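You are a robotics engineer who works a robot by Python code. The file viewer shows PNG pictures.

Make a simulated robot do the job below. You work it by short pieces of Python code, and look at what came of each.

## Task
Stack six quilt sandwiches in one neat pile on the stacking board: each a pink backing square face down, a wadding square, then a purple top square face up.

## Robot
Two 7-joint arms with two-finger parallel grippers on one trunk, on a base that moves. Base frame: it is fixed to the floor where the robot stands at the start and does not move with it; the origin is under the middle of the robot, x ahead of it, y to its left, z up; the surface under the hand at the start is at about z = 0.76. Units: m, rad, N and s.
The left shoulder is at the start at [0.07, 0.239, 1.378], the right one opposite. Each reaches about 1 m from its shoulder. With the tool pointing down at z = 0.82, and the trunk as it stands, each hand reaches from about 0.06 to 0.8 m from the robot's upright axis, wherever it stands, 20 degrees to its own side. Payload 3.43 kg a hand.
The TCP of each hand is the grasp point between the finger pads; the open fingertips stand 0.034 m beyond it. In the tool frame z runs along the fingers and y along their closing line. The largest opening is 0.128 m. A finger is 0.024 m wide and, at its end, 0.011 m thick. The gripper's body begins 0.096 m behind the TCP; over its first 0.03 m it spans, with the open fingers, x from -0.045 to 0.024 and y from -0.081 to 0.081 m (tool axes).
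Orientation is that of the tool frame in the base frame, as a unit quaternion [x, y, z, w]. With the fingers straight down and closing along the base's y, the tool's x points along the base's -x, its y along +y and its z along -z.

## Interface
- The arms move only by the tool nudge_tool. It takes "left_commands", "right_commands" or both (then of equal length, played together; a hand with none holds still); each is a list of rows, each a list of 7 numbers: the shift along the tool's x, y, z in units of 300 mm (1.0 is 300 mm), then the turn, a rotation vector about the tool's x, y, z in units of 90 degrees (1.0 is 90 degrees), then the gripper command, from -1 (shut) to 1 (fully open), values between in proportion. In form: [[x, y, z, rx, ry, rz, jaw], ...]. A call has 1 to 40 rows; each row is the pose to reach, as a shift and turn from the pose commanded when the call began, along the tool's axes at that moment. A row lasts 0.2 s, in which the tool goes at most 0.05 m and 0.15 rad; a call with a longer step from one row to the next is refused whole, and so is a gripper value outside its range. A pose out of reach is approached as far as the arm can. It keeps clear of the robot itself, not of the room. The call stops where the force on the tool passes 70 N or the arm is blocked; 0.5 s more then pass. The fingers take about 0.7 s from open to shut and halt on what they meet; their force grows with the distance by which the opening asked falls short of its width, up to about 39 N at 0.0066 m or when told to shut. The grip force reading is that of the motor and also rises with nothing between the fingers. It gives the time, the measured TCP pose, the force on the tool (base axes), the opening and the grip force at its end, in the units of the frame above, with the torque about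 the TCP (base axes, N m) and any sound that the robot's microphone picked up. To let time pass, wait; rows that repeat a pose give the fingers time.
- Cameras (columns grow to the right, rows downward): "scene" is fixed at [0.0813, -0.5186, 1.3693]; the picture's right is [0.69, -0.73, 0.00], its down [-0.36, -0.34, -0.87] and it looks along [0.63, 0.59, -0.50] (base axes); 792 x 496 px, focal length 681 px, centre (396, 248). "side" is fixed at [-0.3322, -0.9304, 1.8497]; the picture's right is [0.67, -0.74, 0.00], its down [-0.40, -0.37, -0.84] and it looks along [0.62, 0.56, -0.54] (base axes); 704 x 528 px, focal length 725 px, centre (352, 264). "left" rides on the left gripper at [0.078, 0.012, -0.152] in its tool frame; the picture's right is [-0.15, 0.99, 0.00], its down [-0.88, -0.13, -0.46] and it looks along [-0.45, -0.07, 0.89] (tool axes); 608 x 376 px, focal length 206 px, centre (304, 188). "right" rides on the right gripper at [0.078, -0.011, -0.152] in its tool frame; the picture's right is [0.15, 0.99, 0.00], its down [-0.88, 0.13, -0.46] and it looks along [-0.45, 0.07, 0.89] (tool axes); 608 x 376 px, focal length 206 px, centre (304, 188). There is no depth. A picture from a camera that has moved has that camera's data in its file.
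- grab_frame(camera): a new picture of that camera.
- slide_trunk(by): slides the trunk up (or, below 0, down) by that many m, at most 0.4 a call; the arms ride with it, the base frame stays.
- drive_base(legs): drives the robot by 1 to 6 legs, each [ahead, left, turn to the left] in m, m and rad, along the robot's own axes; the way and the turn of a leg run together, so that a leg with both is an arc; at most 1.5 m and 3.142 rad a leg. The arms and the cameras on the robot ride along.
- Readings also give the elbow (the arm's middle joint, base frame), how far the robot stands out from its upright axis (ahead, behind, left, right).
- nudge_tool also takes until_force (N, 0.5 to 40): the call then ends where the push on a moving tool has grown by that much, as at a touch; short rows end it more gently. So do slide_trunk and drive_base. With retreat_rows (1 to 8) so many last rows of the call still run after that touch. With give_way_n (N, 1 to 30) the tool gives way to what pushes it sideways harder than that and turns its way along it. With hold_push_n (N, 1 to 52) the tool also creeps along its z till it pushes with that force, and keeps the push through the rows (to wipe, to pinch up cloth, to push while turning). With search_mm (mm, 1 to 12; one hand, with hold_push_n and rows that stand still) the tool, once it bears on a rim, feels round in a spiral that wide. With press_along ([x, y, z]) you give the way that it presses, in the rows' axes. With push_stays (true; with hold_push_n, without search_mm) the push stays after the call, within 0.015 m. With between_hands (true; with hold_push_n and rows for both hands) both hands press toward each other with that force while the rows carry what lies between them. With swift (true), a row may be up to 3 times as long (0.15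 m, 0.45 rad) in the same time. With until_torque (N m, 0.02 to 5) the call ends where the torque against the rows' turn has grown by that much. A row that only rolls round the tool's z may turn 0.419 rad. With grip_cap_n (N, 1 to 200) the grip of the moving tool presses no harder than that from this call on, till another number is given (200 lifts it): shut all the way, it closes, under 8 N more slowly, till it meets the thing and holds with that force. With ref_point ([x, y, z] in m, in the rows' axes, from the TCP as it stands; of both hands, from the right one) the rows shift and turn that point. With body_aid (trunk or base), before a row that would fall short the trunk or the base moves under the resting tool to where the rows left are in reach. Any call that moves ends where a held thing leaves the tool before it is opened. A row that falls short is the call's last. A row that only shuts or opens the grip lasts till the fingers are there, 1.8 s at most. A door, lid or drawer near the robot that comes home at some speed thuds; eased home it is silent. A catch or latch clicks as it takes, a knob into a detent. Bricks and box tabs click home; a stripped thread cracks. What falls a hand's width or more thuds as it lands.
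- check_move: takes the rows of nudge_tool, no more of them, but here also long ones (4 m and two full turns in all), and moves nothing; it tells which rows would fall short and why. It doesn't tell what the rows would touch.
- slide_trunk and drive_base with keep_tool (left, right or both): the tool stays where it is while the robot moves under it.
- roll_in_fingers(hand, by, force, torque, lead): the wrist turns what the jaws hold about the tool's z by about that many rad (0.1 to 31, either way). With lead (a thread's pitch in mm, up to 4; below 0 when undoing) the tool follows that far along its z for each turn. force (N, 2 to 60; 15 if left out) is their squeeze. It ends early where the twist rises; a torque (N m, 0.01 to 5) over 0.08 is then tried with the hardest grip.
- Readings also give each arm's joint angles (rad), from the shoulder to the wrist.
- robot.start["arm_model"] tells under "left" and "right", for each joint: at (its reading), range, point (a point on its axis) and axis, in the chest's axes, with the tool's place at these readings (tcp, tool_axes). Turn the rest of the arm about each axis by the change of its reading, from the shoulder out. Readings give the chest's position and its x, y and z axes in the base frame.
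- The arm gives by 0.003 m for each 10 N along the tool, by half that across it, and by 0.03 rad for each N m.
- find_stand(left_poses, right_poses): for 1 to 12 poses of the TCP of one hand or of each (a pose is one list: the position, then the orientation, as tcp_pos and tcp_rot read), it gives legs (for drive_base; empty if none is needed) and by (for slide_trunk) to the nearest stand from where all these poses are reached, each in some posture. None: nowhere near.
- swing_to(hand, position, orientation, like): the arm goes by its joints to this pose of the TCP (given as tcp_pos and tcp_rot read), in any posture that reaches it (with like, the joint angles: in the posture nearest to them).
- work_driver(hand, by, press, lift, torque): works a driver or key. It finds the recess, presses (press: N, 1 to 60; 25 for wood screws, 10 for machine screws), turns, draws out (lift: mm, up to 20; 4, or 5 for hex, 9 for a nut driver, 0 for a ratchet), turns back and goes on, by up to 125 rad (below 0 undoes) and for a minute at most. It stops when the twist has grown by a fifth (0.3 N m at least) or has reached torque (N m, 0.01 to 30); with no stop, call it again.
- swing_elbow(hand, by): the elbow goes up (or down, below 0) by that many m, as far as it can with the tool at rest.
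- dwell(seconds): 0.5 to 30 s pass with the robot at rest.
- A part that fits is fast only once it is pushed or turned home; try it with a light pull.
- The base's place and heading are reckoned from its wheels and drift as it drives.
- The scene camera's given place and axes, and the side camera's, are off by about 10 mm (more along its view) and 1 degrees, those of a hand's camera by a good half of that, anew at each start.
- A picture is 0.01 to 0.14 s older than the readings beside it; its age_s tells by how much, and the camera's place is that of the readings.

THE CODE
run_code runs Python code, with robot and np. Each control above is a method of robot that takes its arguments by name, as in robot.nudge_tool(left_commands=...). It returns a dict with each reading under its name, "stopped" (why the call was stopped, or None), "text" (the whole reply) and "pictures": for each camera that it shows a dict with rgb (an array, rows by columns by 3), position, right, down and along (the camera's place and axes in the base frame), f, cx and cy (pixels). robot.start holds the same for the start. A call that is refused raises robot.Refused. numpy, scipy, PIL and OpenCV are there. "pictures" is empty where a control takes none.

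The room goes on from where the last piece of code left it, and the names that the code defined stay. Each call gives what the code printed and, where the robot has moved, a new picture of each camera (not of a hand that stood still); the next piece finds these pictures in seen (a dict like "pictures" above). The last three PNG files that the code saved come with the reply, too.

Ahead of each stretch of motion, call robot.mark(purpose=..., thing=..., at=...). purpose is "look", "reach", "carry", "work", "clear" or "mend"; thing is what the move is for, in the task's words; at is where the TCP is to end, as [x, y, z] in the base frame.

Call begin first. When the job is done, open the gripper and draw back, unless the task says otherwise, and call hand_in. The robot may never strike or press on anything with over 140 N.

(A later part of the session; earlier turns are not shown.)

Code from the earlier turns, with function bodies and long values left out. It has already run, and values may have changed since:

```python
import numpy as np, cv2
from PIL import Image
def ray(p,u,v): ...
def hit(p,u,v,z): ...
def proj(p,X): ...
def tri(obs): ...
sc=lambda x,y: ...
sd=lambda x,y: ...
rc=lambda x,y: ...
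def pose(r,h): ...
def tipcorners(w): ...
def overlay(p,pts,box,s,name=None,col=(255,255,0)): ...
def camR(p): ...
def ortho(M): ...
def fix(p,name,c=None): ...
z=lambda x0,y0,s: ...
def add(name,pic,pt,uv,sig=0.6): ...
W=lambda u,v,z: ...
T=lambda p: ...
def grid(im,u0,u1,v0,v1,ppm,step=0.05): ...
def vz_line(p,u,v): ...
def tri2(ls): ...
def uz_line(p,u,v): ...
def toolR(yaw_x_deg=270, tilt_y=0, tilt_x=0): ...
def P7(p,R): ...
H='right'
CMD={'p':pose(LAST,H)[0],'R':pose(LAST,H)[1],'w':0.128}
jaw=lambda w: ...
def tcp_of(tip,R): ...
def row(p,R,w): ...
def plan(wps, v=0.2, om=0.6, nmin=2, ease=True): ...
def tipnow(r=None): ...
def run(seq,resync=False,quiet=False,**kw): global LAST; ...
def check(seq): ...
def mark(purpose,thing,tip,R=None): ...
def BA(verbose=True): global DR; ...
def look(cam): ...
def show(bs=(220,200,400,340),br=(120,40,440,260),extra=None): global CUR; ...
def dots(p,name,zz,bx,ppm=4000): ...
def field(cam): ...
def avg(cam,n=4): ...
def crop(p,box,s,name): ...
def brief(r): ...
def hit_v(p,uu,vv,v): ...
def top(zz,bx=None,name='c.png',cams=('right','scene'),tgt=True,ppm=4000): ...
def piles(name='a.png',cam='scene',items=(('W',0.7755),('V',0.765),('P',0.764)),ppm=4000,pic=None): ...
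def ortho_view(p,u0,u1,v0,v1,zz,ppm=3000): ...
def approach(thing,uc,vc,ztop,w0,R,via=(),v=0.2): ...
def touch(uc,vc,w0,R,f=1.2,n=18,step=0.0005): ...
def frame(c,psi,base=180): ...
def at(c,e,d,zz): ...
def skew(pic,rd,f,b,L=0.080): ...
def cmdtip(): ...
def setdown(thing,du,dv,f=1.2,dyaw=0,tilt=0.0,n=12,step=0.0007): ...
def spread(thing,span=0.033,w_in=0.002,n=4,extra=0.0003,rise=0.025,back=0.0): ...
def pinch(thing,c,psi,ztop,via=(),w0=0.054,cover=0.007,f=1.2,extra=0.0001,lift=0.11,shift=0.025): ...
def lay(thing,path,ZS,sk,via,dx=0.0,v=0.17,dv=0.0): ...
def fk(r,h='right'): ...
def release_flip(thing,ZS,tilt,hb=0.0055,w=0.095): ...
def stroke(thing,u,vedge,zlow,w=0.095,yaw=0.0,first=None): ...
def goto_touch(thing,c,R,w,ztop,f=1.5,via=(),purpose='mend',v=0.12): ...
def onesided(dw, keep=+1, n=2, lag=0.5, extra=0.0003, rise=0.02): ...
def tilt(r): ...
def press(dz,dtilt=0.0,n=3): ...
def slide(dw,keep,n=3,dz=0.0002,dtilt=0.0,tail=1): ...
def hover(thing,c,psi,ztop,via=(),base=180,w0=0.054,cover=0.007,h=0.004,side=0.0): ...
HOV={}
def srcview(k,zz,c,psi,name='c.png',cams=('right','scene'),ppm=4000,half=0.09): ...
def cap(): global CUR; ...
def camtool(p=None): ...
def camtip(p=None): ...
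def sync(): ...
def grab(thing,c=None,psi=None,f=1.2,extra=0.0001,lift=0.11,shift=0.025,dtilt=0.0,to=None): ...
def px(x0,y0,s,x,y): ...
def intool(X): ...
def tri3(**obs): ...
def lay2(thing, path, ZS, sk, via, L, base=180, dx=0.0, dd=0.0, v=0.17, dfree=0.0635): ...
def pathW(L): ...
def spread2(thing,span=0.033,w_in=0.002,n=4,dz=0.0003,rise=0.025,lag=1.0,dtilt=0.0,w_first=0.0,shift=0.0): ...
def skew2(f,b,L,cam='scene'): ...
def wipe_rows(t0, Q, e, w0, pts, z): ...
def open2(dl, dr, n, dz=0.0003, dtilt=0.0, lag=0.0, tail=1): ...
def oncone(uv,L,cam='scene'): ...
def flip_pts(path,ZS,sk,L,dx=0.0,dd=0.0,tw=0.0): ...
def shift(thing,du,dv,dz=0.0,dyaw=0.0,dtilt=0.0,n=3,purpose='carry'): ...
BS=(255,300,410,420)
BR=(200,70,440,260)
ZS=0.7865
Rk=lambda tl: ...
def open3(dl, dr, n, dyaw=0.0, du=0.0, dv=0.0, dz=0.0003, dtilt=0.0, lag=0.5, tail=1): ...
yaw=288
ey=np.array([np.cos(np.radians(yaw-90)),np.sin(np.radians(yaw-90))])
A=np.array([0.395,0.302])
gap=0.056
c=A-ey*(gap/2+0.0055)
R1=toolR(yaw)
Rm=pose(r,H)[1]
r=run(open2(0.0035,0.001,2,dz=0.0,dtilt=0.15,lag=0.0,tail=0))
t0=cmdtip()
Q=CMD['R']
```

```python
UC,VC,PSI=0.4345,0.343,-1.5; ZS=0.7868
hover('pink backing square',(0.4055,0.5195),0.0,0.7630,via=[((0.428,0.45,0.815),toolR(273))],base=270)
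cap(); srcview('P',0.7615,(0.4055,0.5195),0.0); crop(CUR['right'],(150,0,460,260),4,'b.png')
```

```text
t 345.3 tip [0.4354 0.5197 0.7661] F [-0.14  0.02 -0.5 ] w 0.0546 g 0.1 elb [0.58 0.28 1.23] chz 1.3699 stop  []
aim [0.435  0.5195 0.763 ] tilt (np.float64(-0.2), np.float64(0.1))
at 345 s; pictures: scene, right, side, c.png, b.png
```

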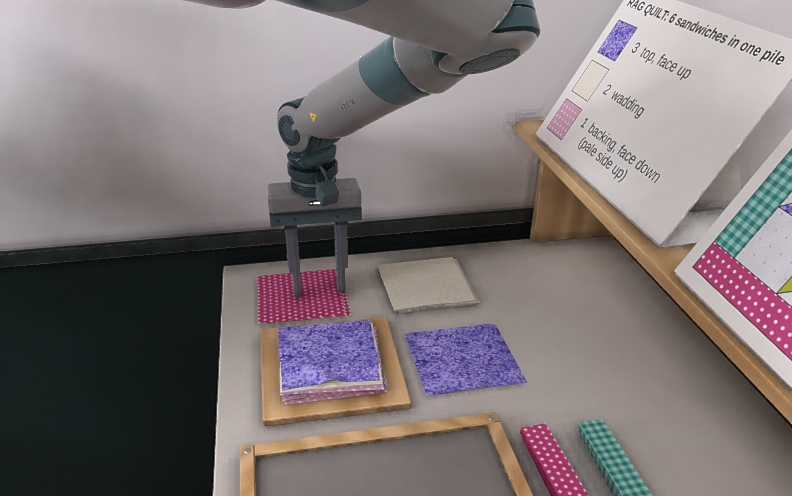

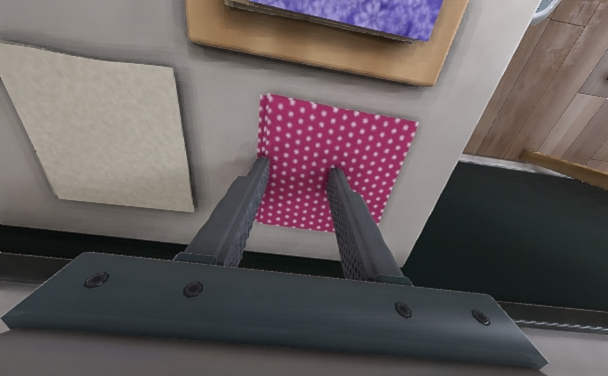

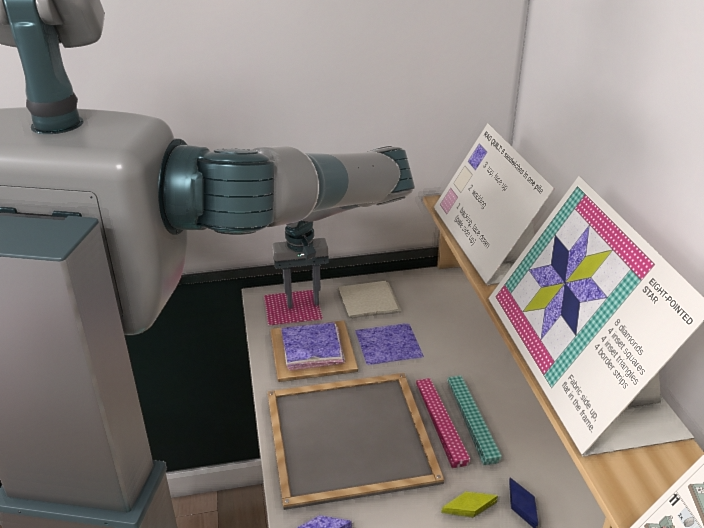

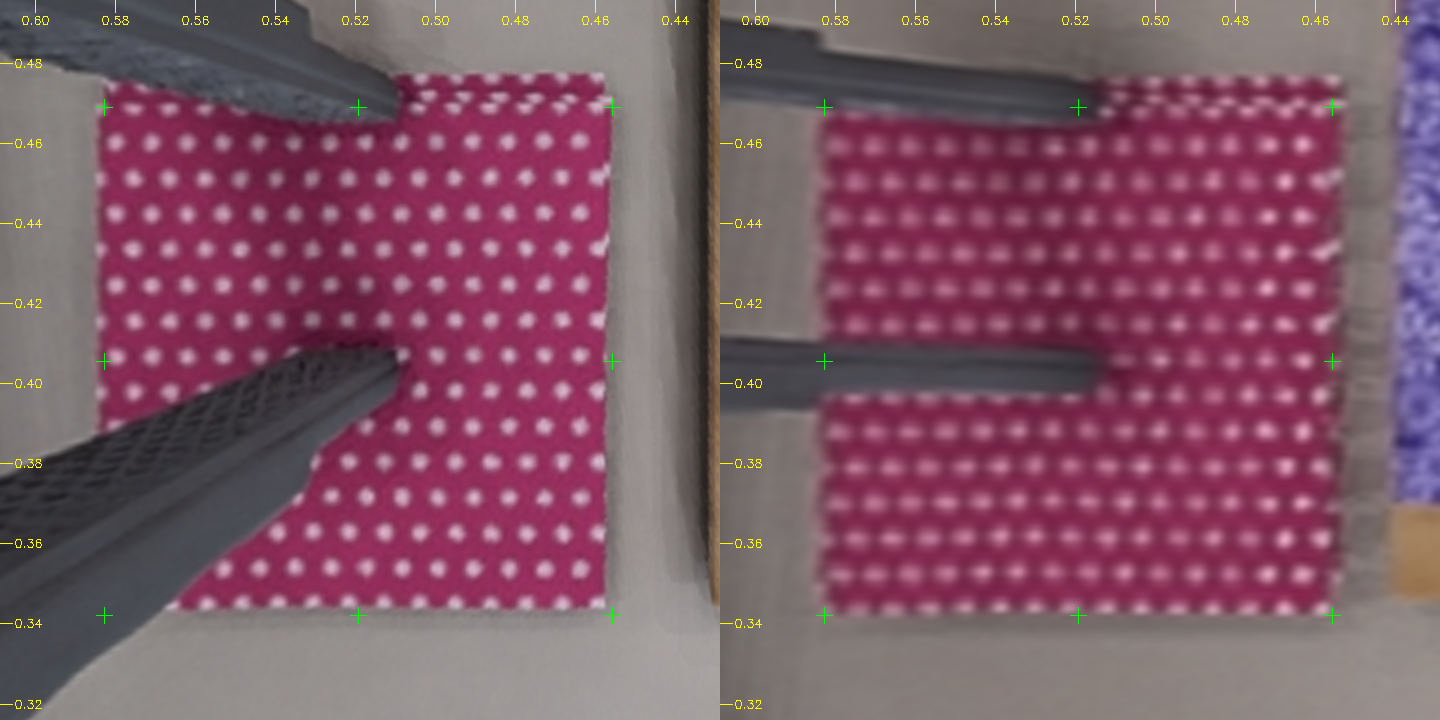

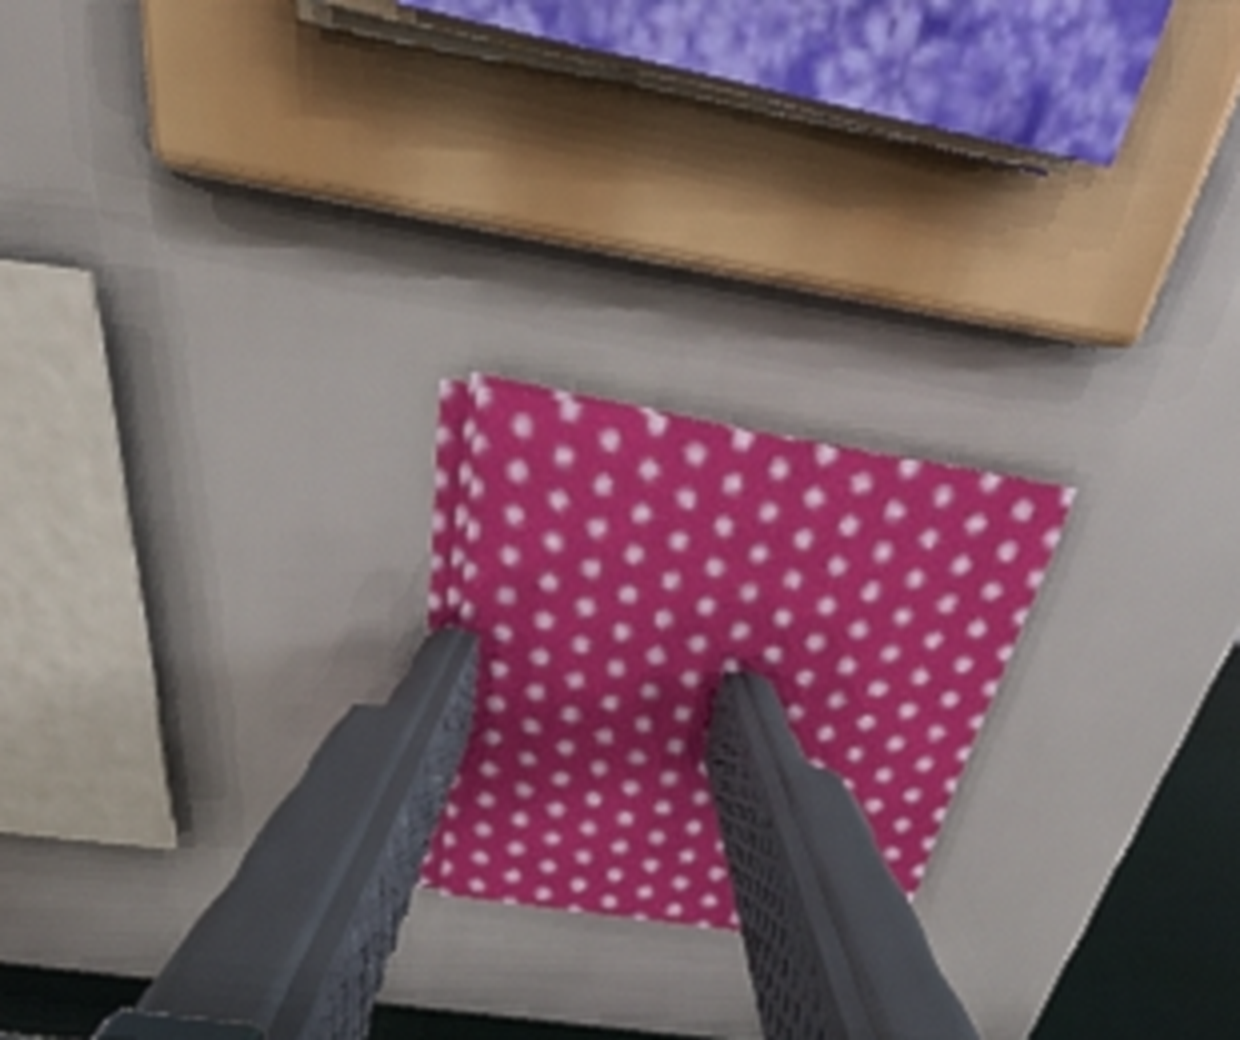

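```python
ok=grab('pink backing square',c=(0.407,0.521),psi=0.2,lift=0)
print(ok)
if ok:
    t0=tipnow(); R=HOV['R']; e=HOV['e']
    P0=flip_pts([(-0.068,0.092,0,0.5)],ZS,0,0.083,tw=0)[0]
    mark('carry','pink backing square',P0[0],P0[1])
    seq=plan([(at(t0,e,0.003,t0[2]+0.035),R,0.0),(at(t0,e,0.020,t0[2]+0.100),R,0.0),((0.445,0.46,0.893),R,0.0),((0.495,0.365,0.893),P0[1],0.0),P0],v=0.15)
    print(check(seq)[:60]); run(seq); print(P0[0],camtip().round(4))
    cap(); crop(CUR['scene'],(300,250,440,400),8,'a.png'); crop(CUR['right'],(220,60,400,220),7,'b.png'); crop(CUR['side'],(280,270,390,380),10,'c.png')
```

```text
t 347.6 tip [0.4357 0.5209 0.7626] F [-0.28  0.04  0.3 ] w 0.0546 g 0.1 elb [0.58 0.28 1.23] chz 1.3699 stop stopped in row 9 (right hand): the force on the tool changed by as muc []
tilt (np.float64(-0.26), np.float64(0.26))
t 349.3 tip [0.4359 0.5211 0.7626] F [ 0.08 -0.44  1.  ] w 0.0022 g 27.0 elb [0.58 0.28 1.22] chz 1.37 stop  []
True
every row is in reach
t 352.3 tip [0.5019 0.3429 0.8824] F [-1.  -0.5 -1.1] w 0.0022 g 26.5 elb [0.7  0.12 1.31] chz 1.368 stop  []
[0.5024767  0.34121997 0.8788    ] [0.5029 0.3423 0.8819]
at 353 s; pictures: scene, right, side, a.png, b.png, c.png
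```

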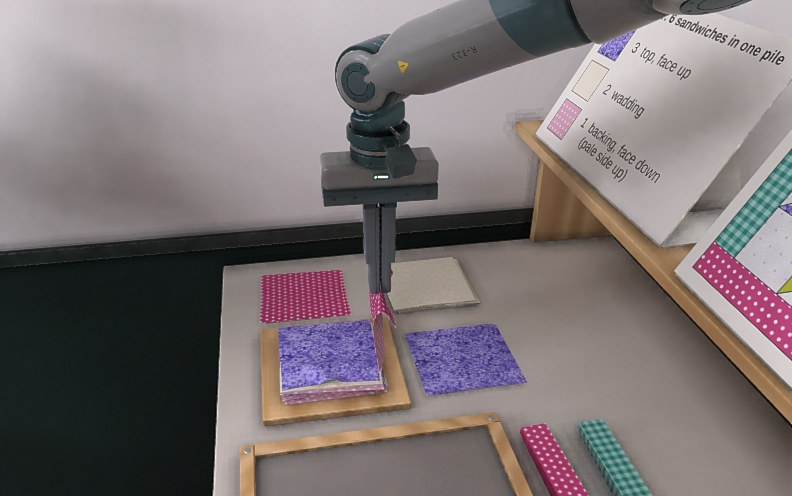

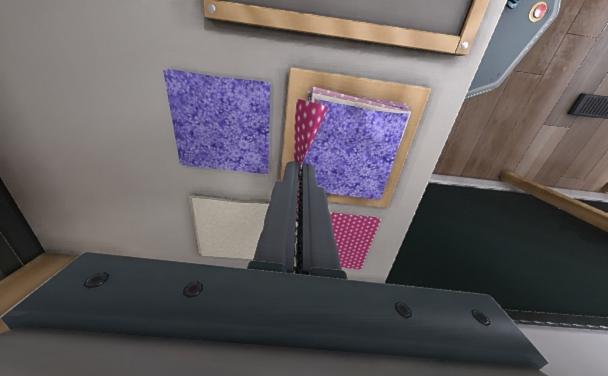

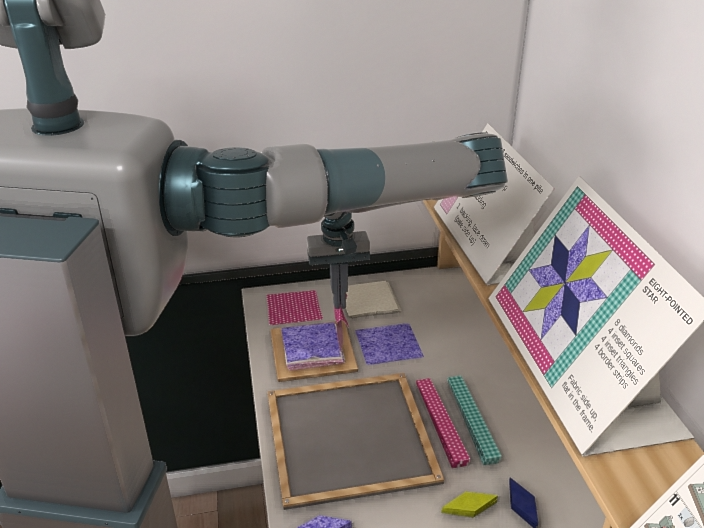

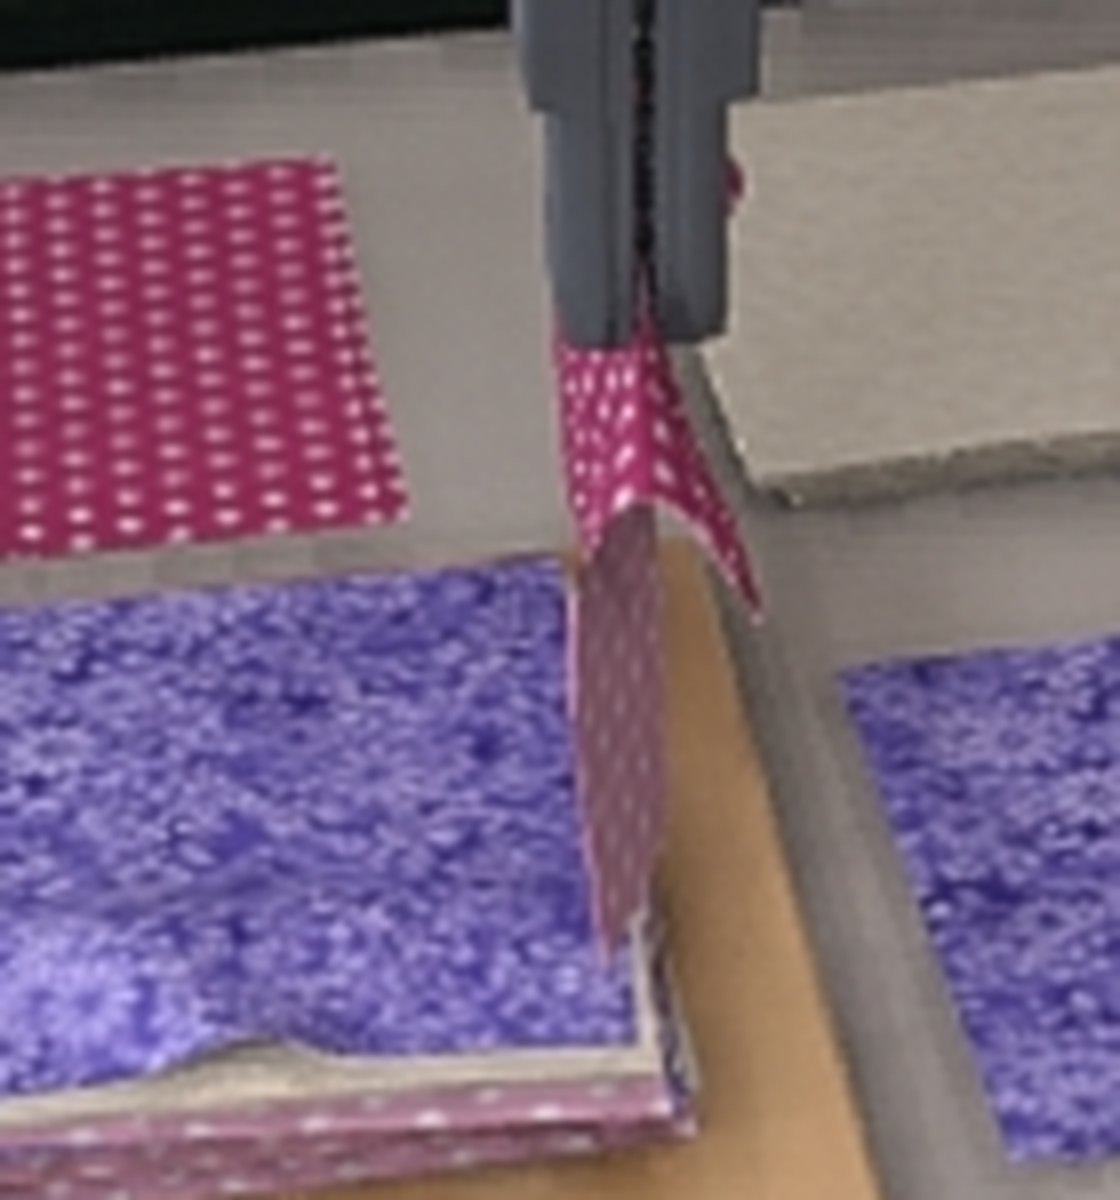

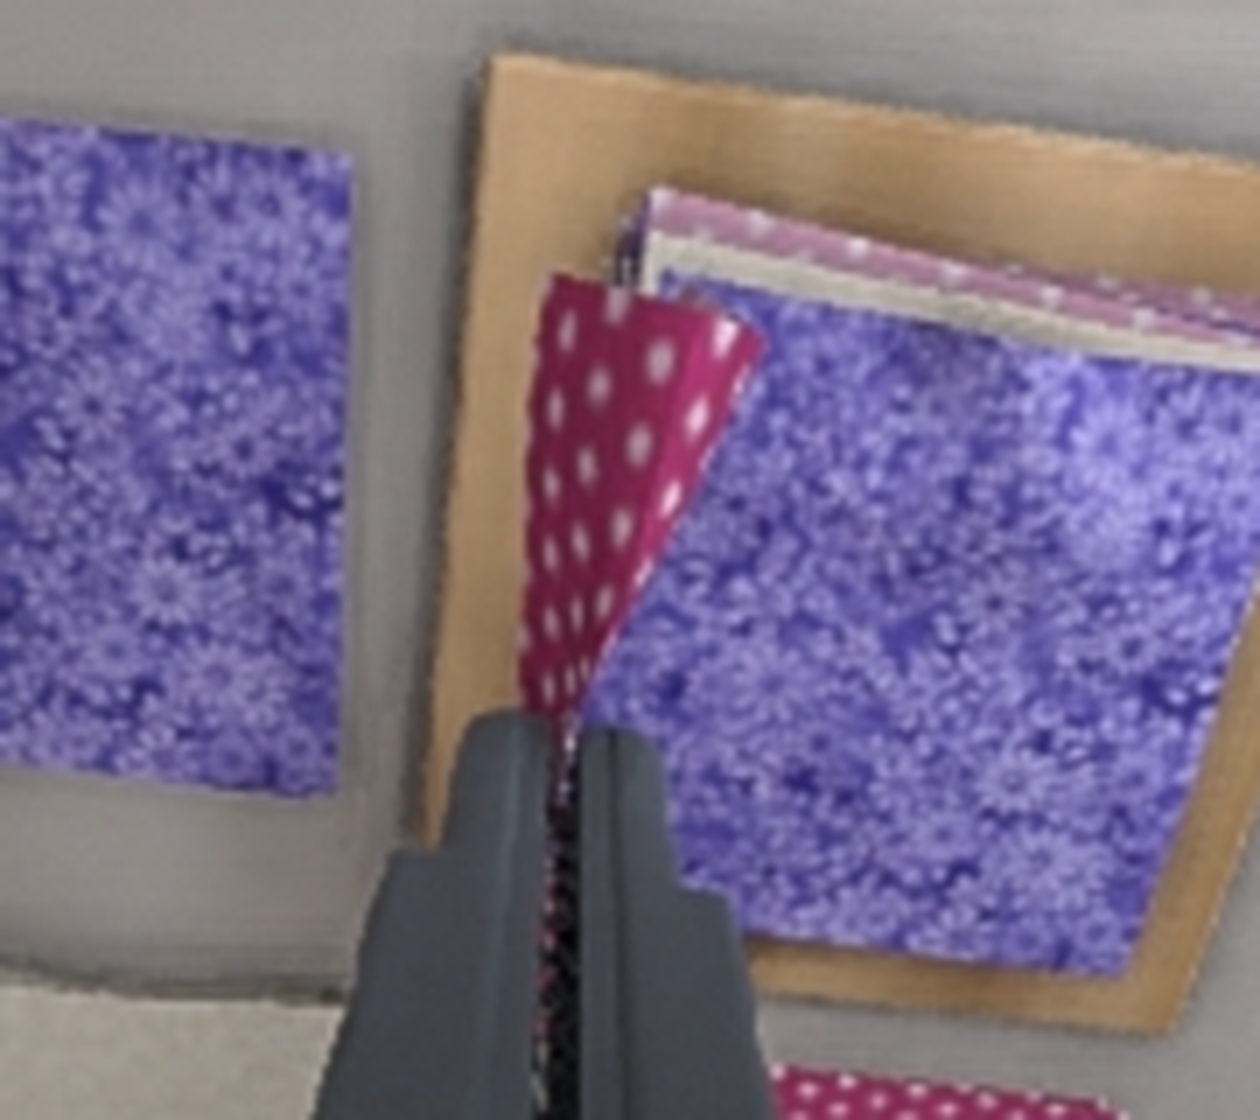

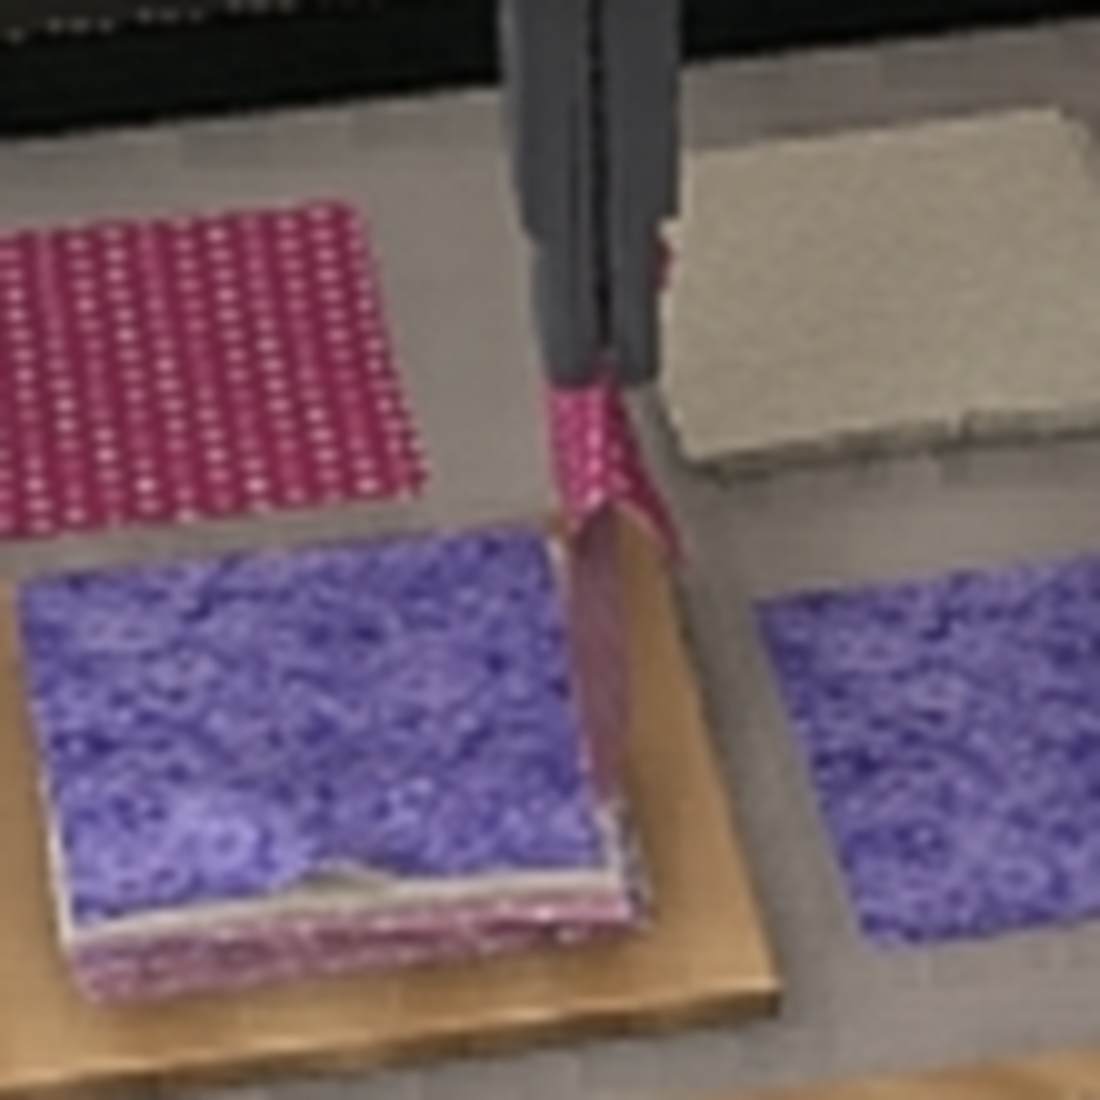

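```python
tri3(scene=px(300,250,8,608,970),right=px(220,60,7,690,290))
tri3(scene=px(300,250,8,762,622),right=px(220,60,7,555,275))
def onz(uv,z,cam='scene'):
    Sc=fix(CUR[cam],cam); d=ray(Sc,*uv); return T(Sc['position']+d*(z-Sc['position'][2])/d[2]).round(4)
for uv in ((608,970),(640,905),(662,850),(665,780),(660,700)): print(uv,onz(px(300,250,8,*uv),0.799))
crop(CUR['scene'],(360,300,410,385),14,'a.png'); crop(CUR['side'],(325,305,355,365),18,'c.png')
```

```text
table [0.4877 0.2844 0.7972] tool [0.0581 0.0139 0.0847] [array([0.5, 0. ]), array([0.4, 0.2])]
table [0.5099 0.2802 0.8649] tool [ 0.0617 -0.0088  0.0171] [array([0., 0.]), array([0., 0.])]
(608, 970) [0.4868 0.2826 0.799 ]
(640, 905) [0.4942 0.2968 0.799 ]
(662, 850) [0.4998 0.3094 0.799 ]
(665, 780) [0.5032 0.3265 0.799 ]
(660, 700) [0.5058 0.3471 0.799 ]
at 353 s; pictures: a.png, c.png
```

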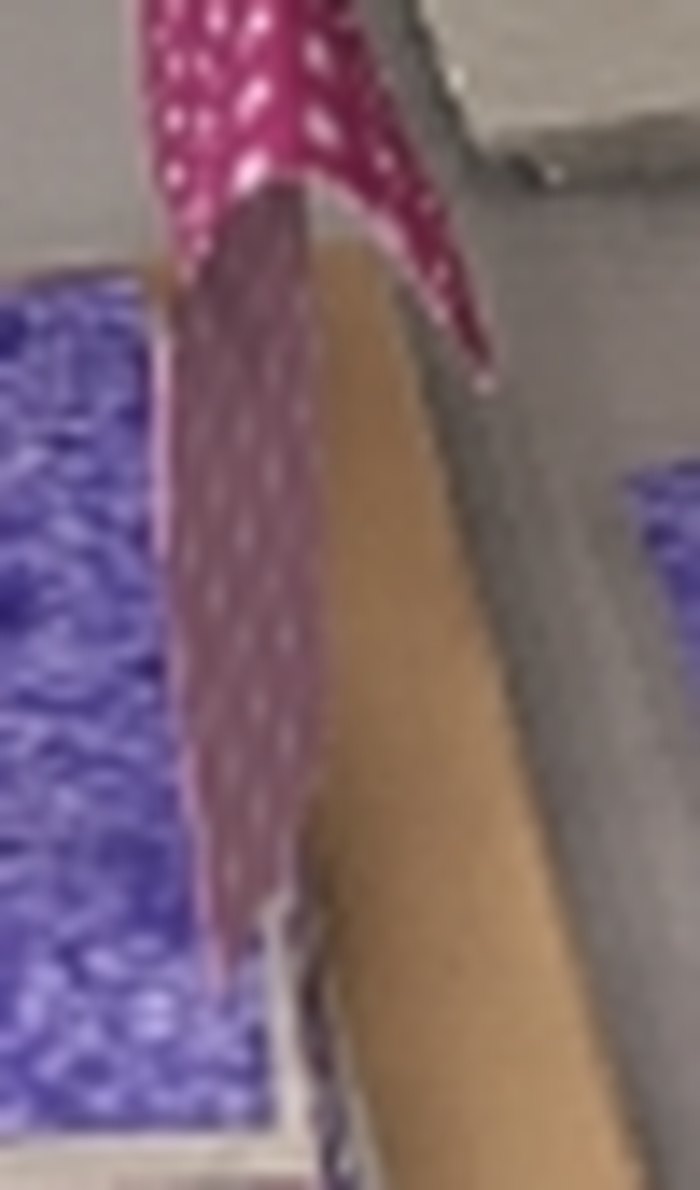

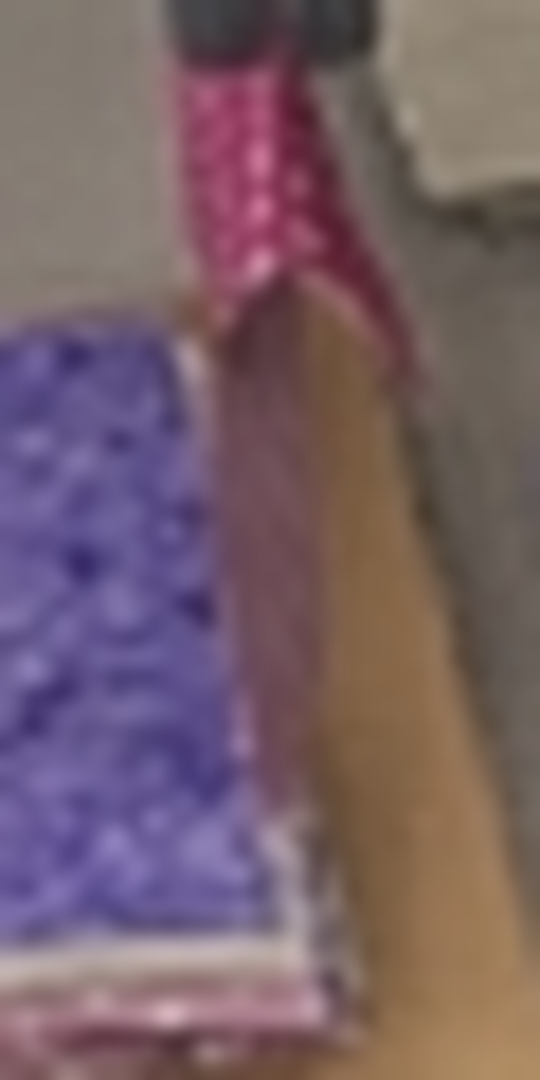

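```python
pl=look('left'); Image.fromarray(pl['rgb']).resize((1216,752),Image.LANCZOS).save('a.png'); print(T(pl['position']))
```

```text
[-0.09920337  0.43994135  1.1276    ]
at 353 s; pictures: a.png
```

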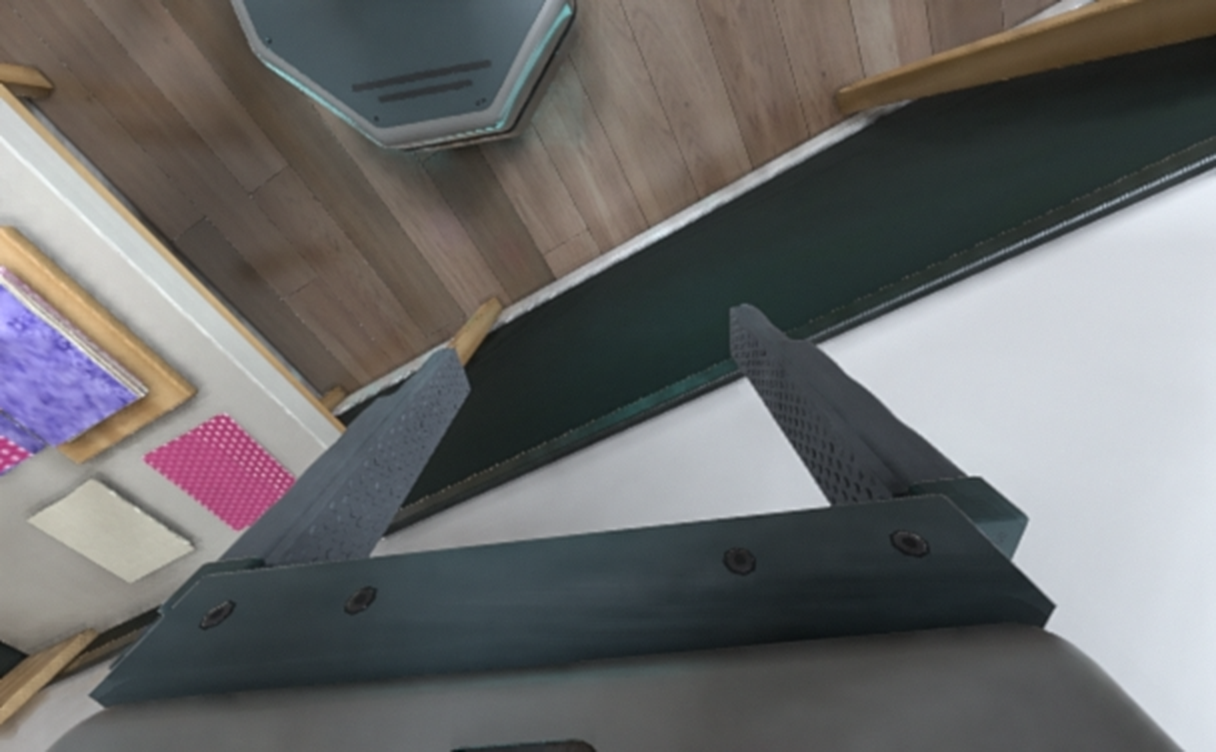

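```python
CUR['left']=pl; crop(pl,(0,190,60,250),16,'a.png')
```

```text
at 353 s; pictures: a.png
```

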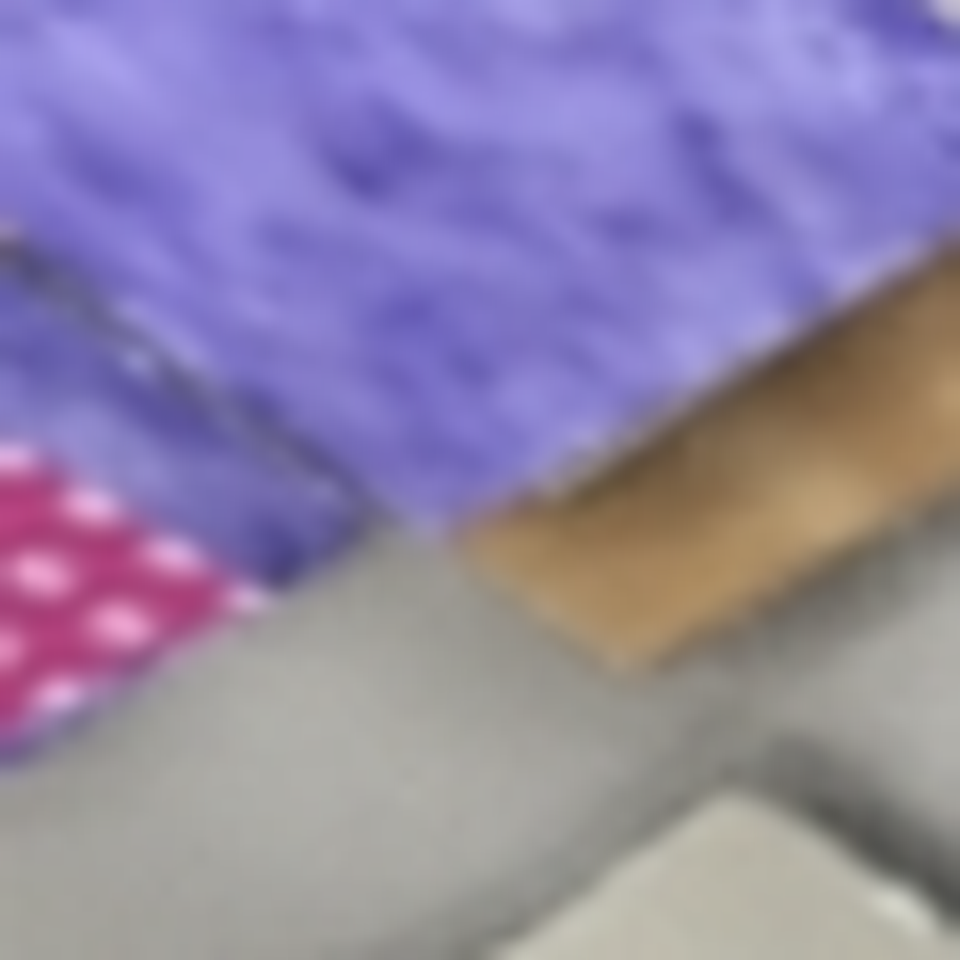

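```python
def onzl(uv,z,p=None):
    p=p or CUR['left']; d=ray(p,*uv); return T(p['position']+d*(z-p['position'][2])/d[2])
ref=onzl(px(0,190,16,430,545),0.7845); print('ref',ref.round(4),'board corner',onzl(px(0,190,16,630,685),0.769).round(4))
off=np.array([0.497,0.4075,0.7845])-ref
for z in(0.796,0.798,0.80): print(z,(onzl(px(0,190,16,280,598),z)+off).round(4),(onzl(px(0,190,16,10,438),z)+off).round(4))
```

```text
ref [0.525  0.404  0.7845] board corner [0.5528 0.4294 0.769 ]
0.796 [0.5009 0.4049 0.796 ] [0.5052 0.3753 0.796 ]
0.798 [0.4971 0.4051 0.798 ] [0.5013 0.3758 0.798 ]
0.8 [0.4934 0.4054 0.8   ] [0.4975 0.3762 0.8   ]
at 353 s; pictures: none, as the robot has not moved
```

```python
PATH_F2=[(-0.071,0.089,0,0.75),(-0.069,0.081,0,1),(-0.058,0.074,0,0.9),(-0.045,0.059,3,0.7),(-0.028,0.042,8,0.45),(-0.011,0.028,13,0.22),(0.001,0.018,18,0.05),(0.007,0.0135,20,0),(0.009,0.012,20,0)]
sync(); P_=flip_pts(PATH_F2,ZS,-1.0,0.083,dx=0.0,tw=3.0)
seq=[(tcp_of(t,R),R,w) for t,R,w in P_]; print(check(seq)[:60])
mark('carry','pink backing square',P_[-1][0],P_[-1][1]); r=run(seq); print(P_[-1][0],camtip().round(4))
show(BS,BR); top(ZS-0.001)
```

```text
every row is in reach
t 354.9 tip [0.4226 0.3426 0.7968] F [0.16 1.12 0.4 ] w 0.0022 g 26.5 elb [0.61 0.24 1.22] chz 1.3726 stop  []
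[0.42549829 0.34305241 0.7988    ] [0.4254 0.342  0.7984]
at 355 s; pictures: scene, right, side, a.png, b.png, c.png
```

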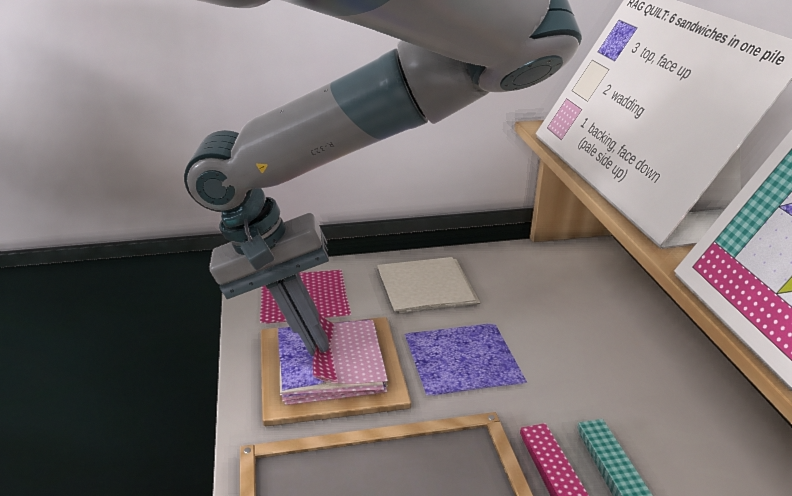

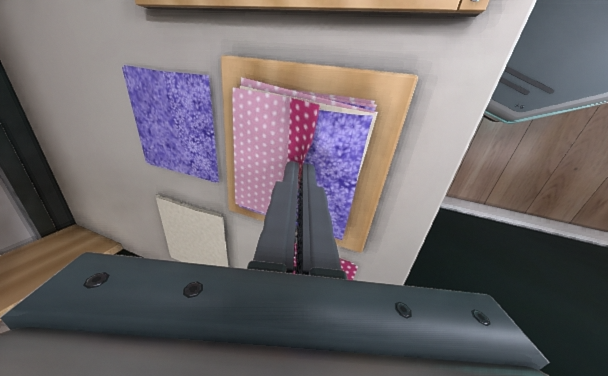

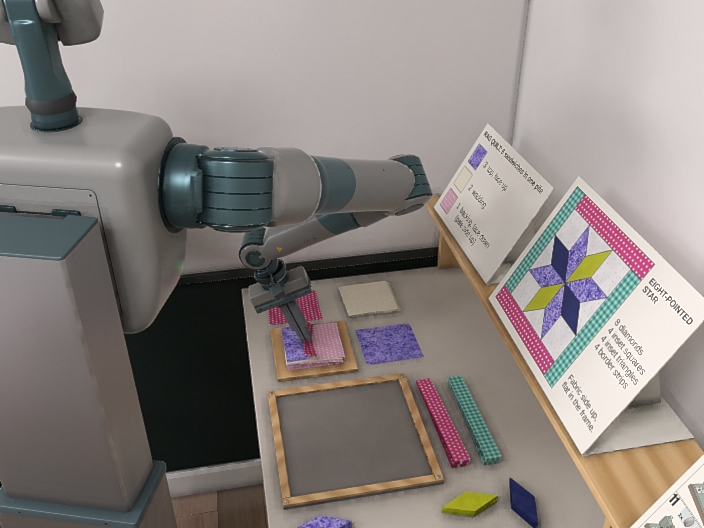

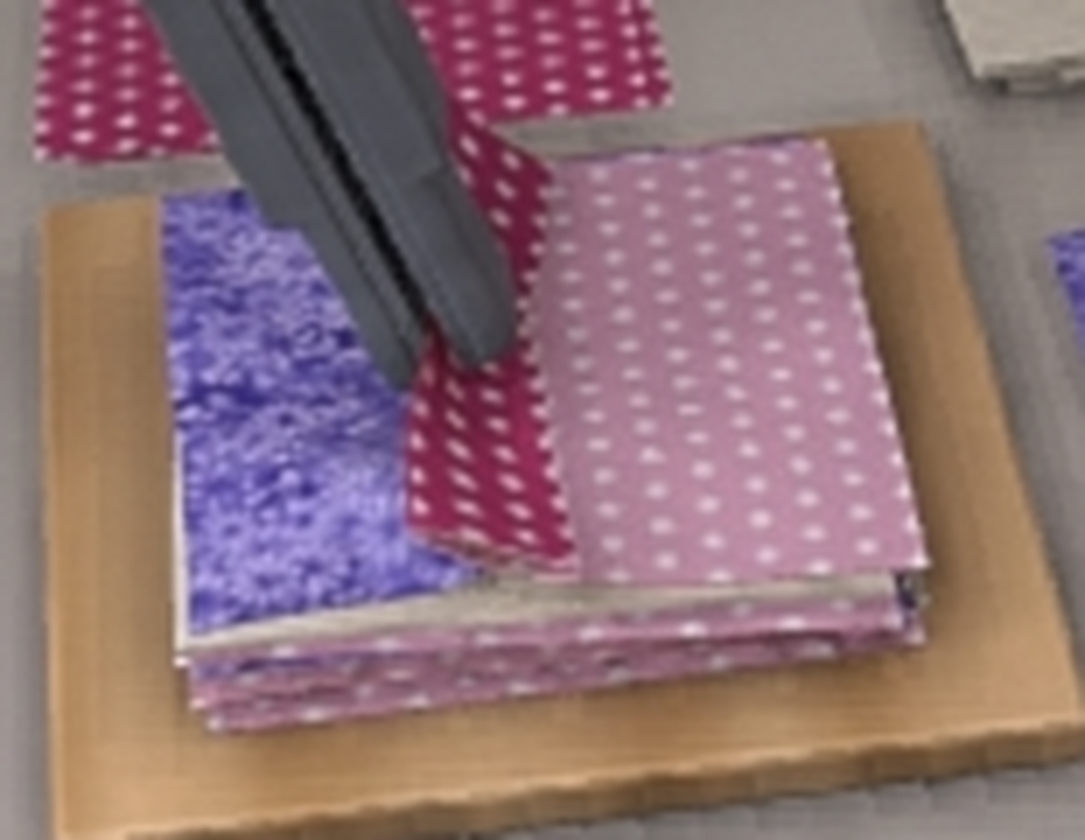

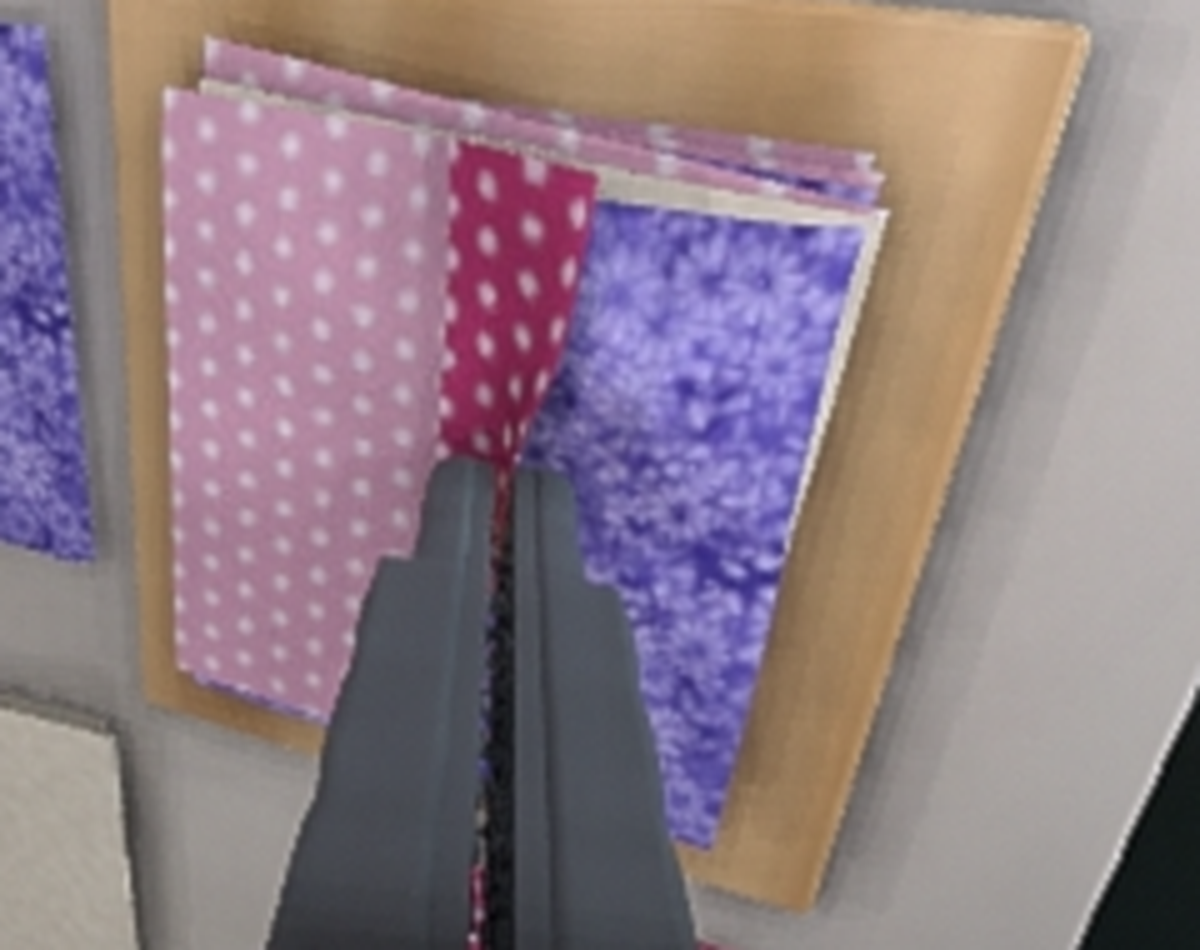

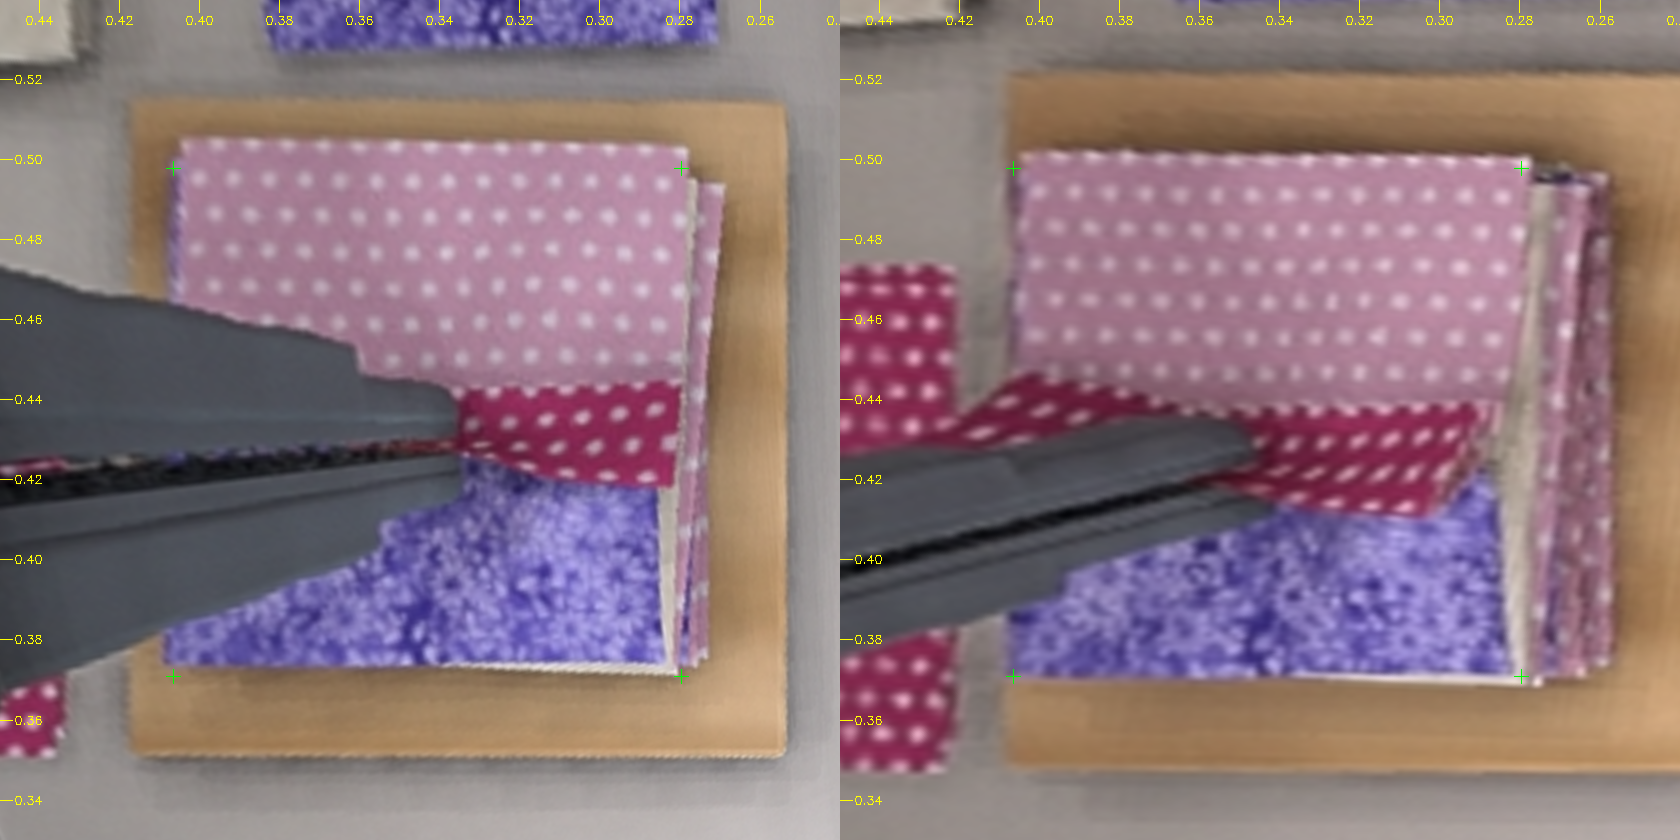

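```python
sync(); shift('pink backing square',-0.006,0.0007,dz=0.0,n=2)
show(BS,BR); top(ZS-0.001)
```

```text
t 355.7 tip [0.4173 0.3439 0.7975] F [0.28 0.46 0.5 ] w 0.0022 g 26.3 elb [0.6  0.25 1.22] chz 1.3726 stop  []
settled [0.4205 0.3436 0.799 ]
at 356 s; pictures: scene, right, side, a.png, b.png, c.png
```

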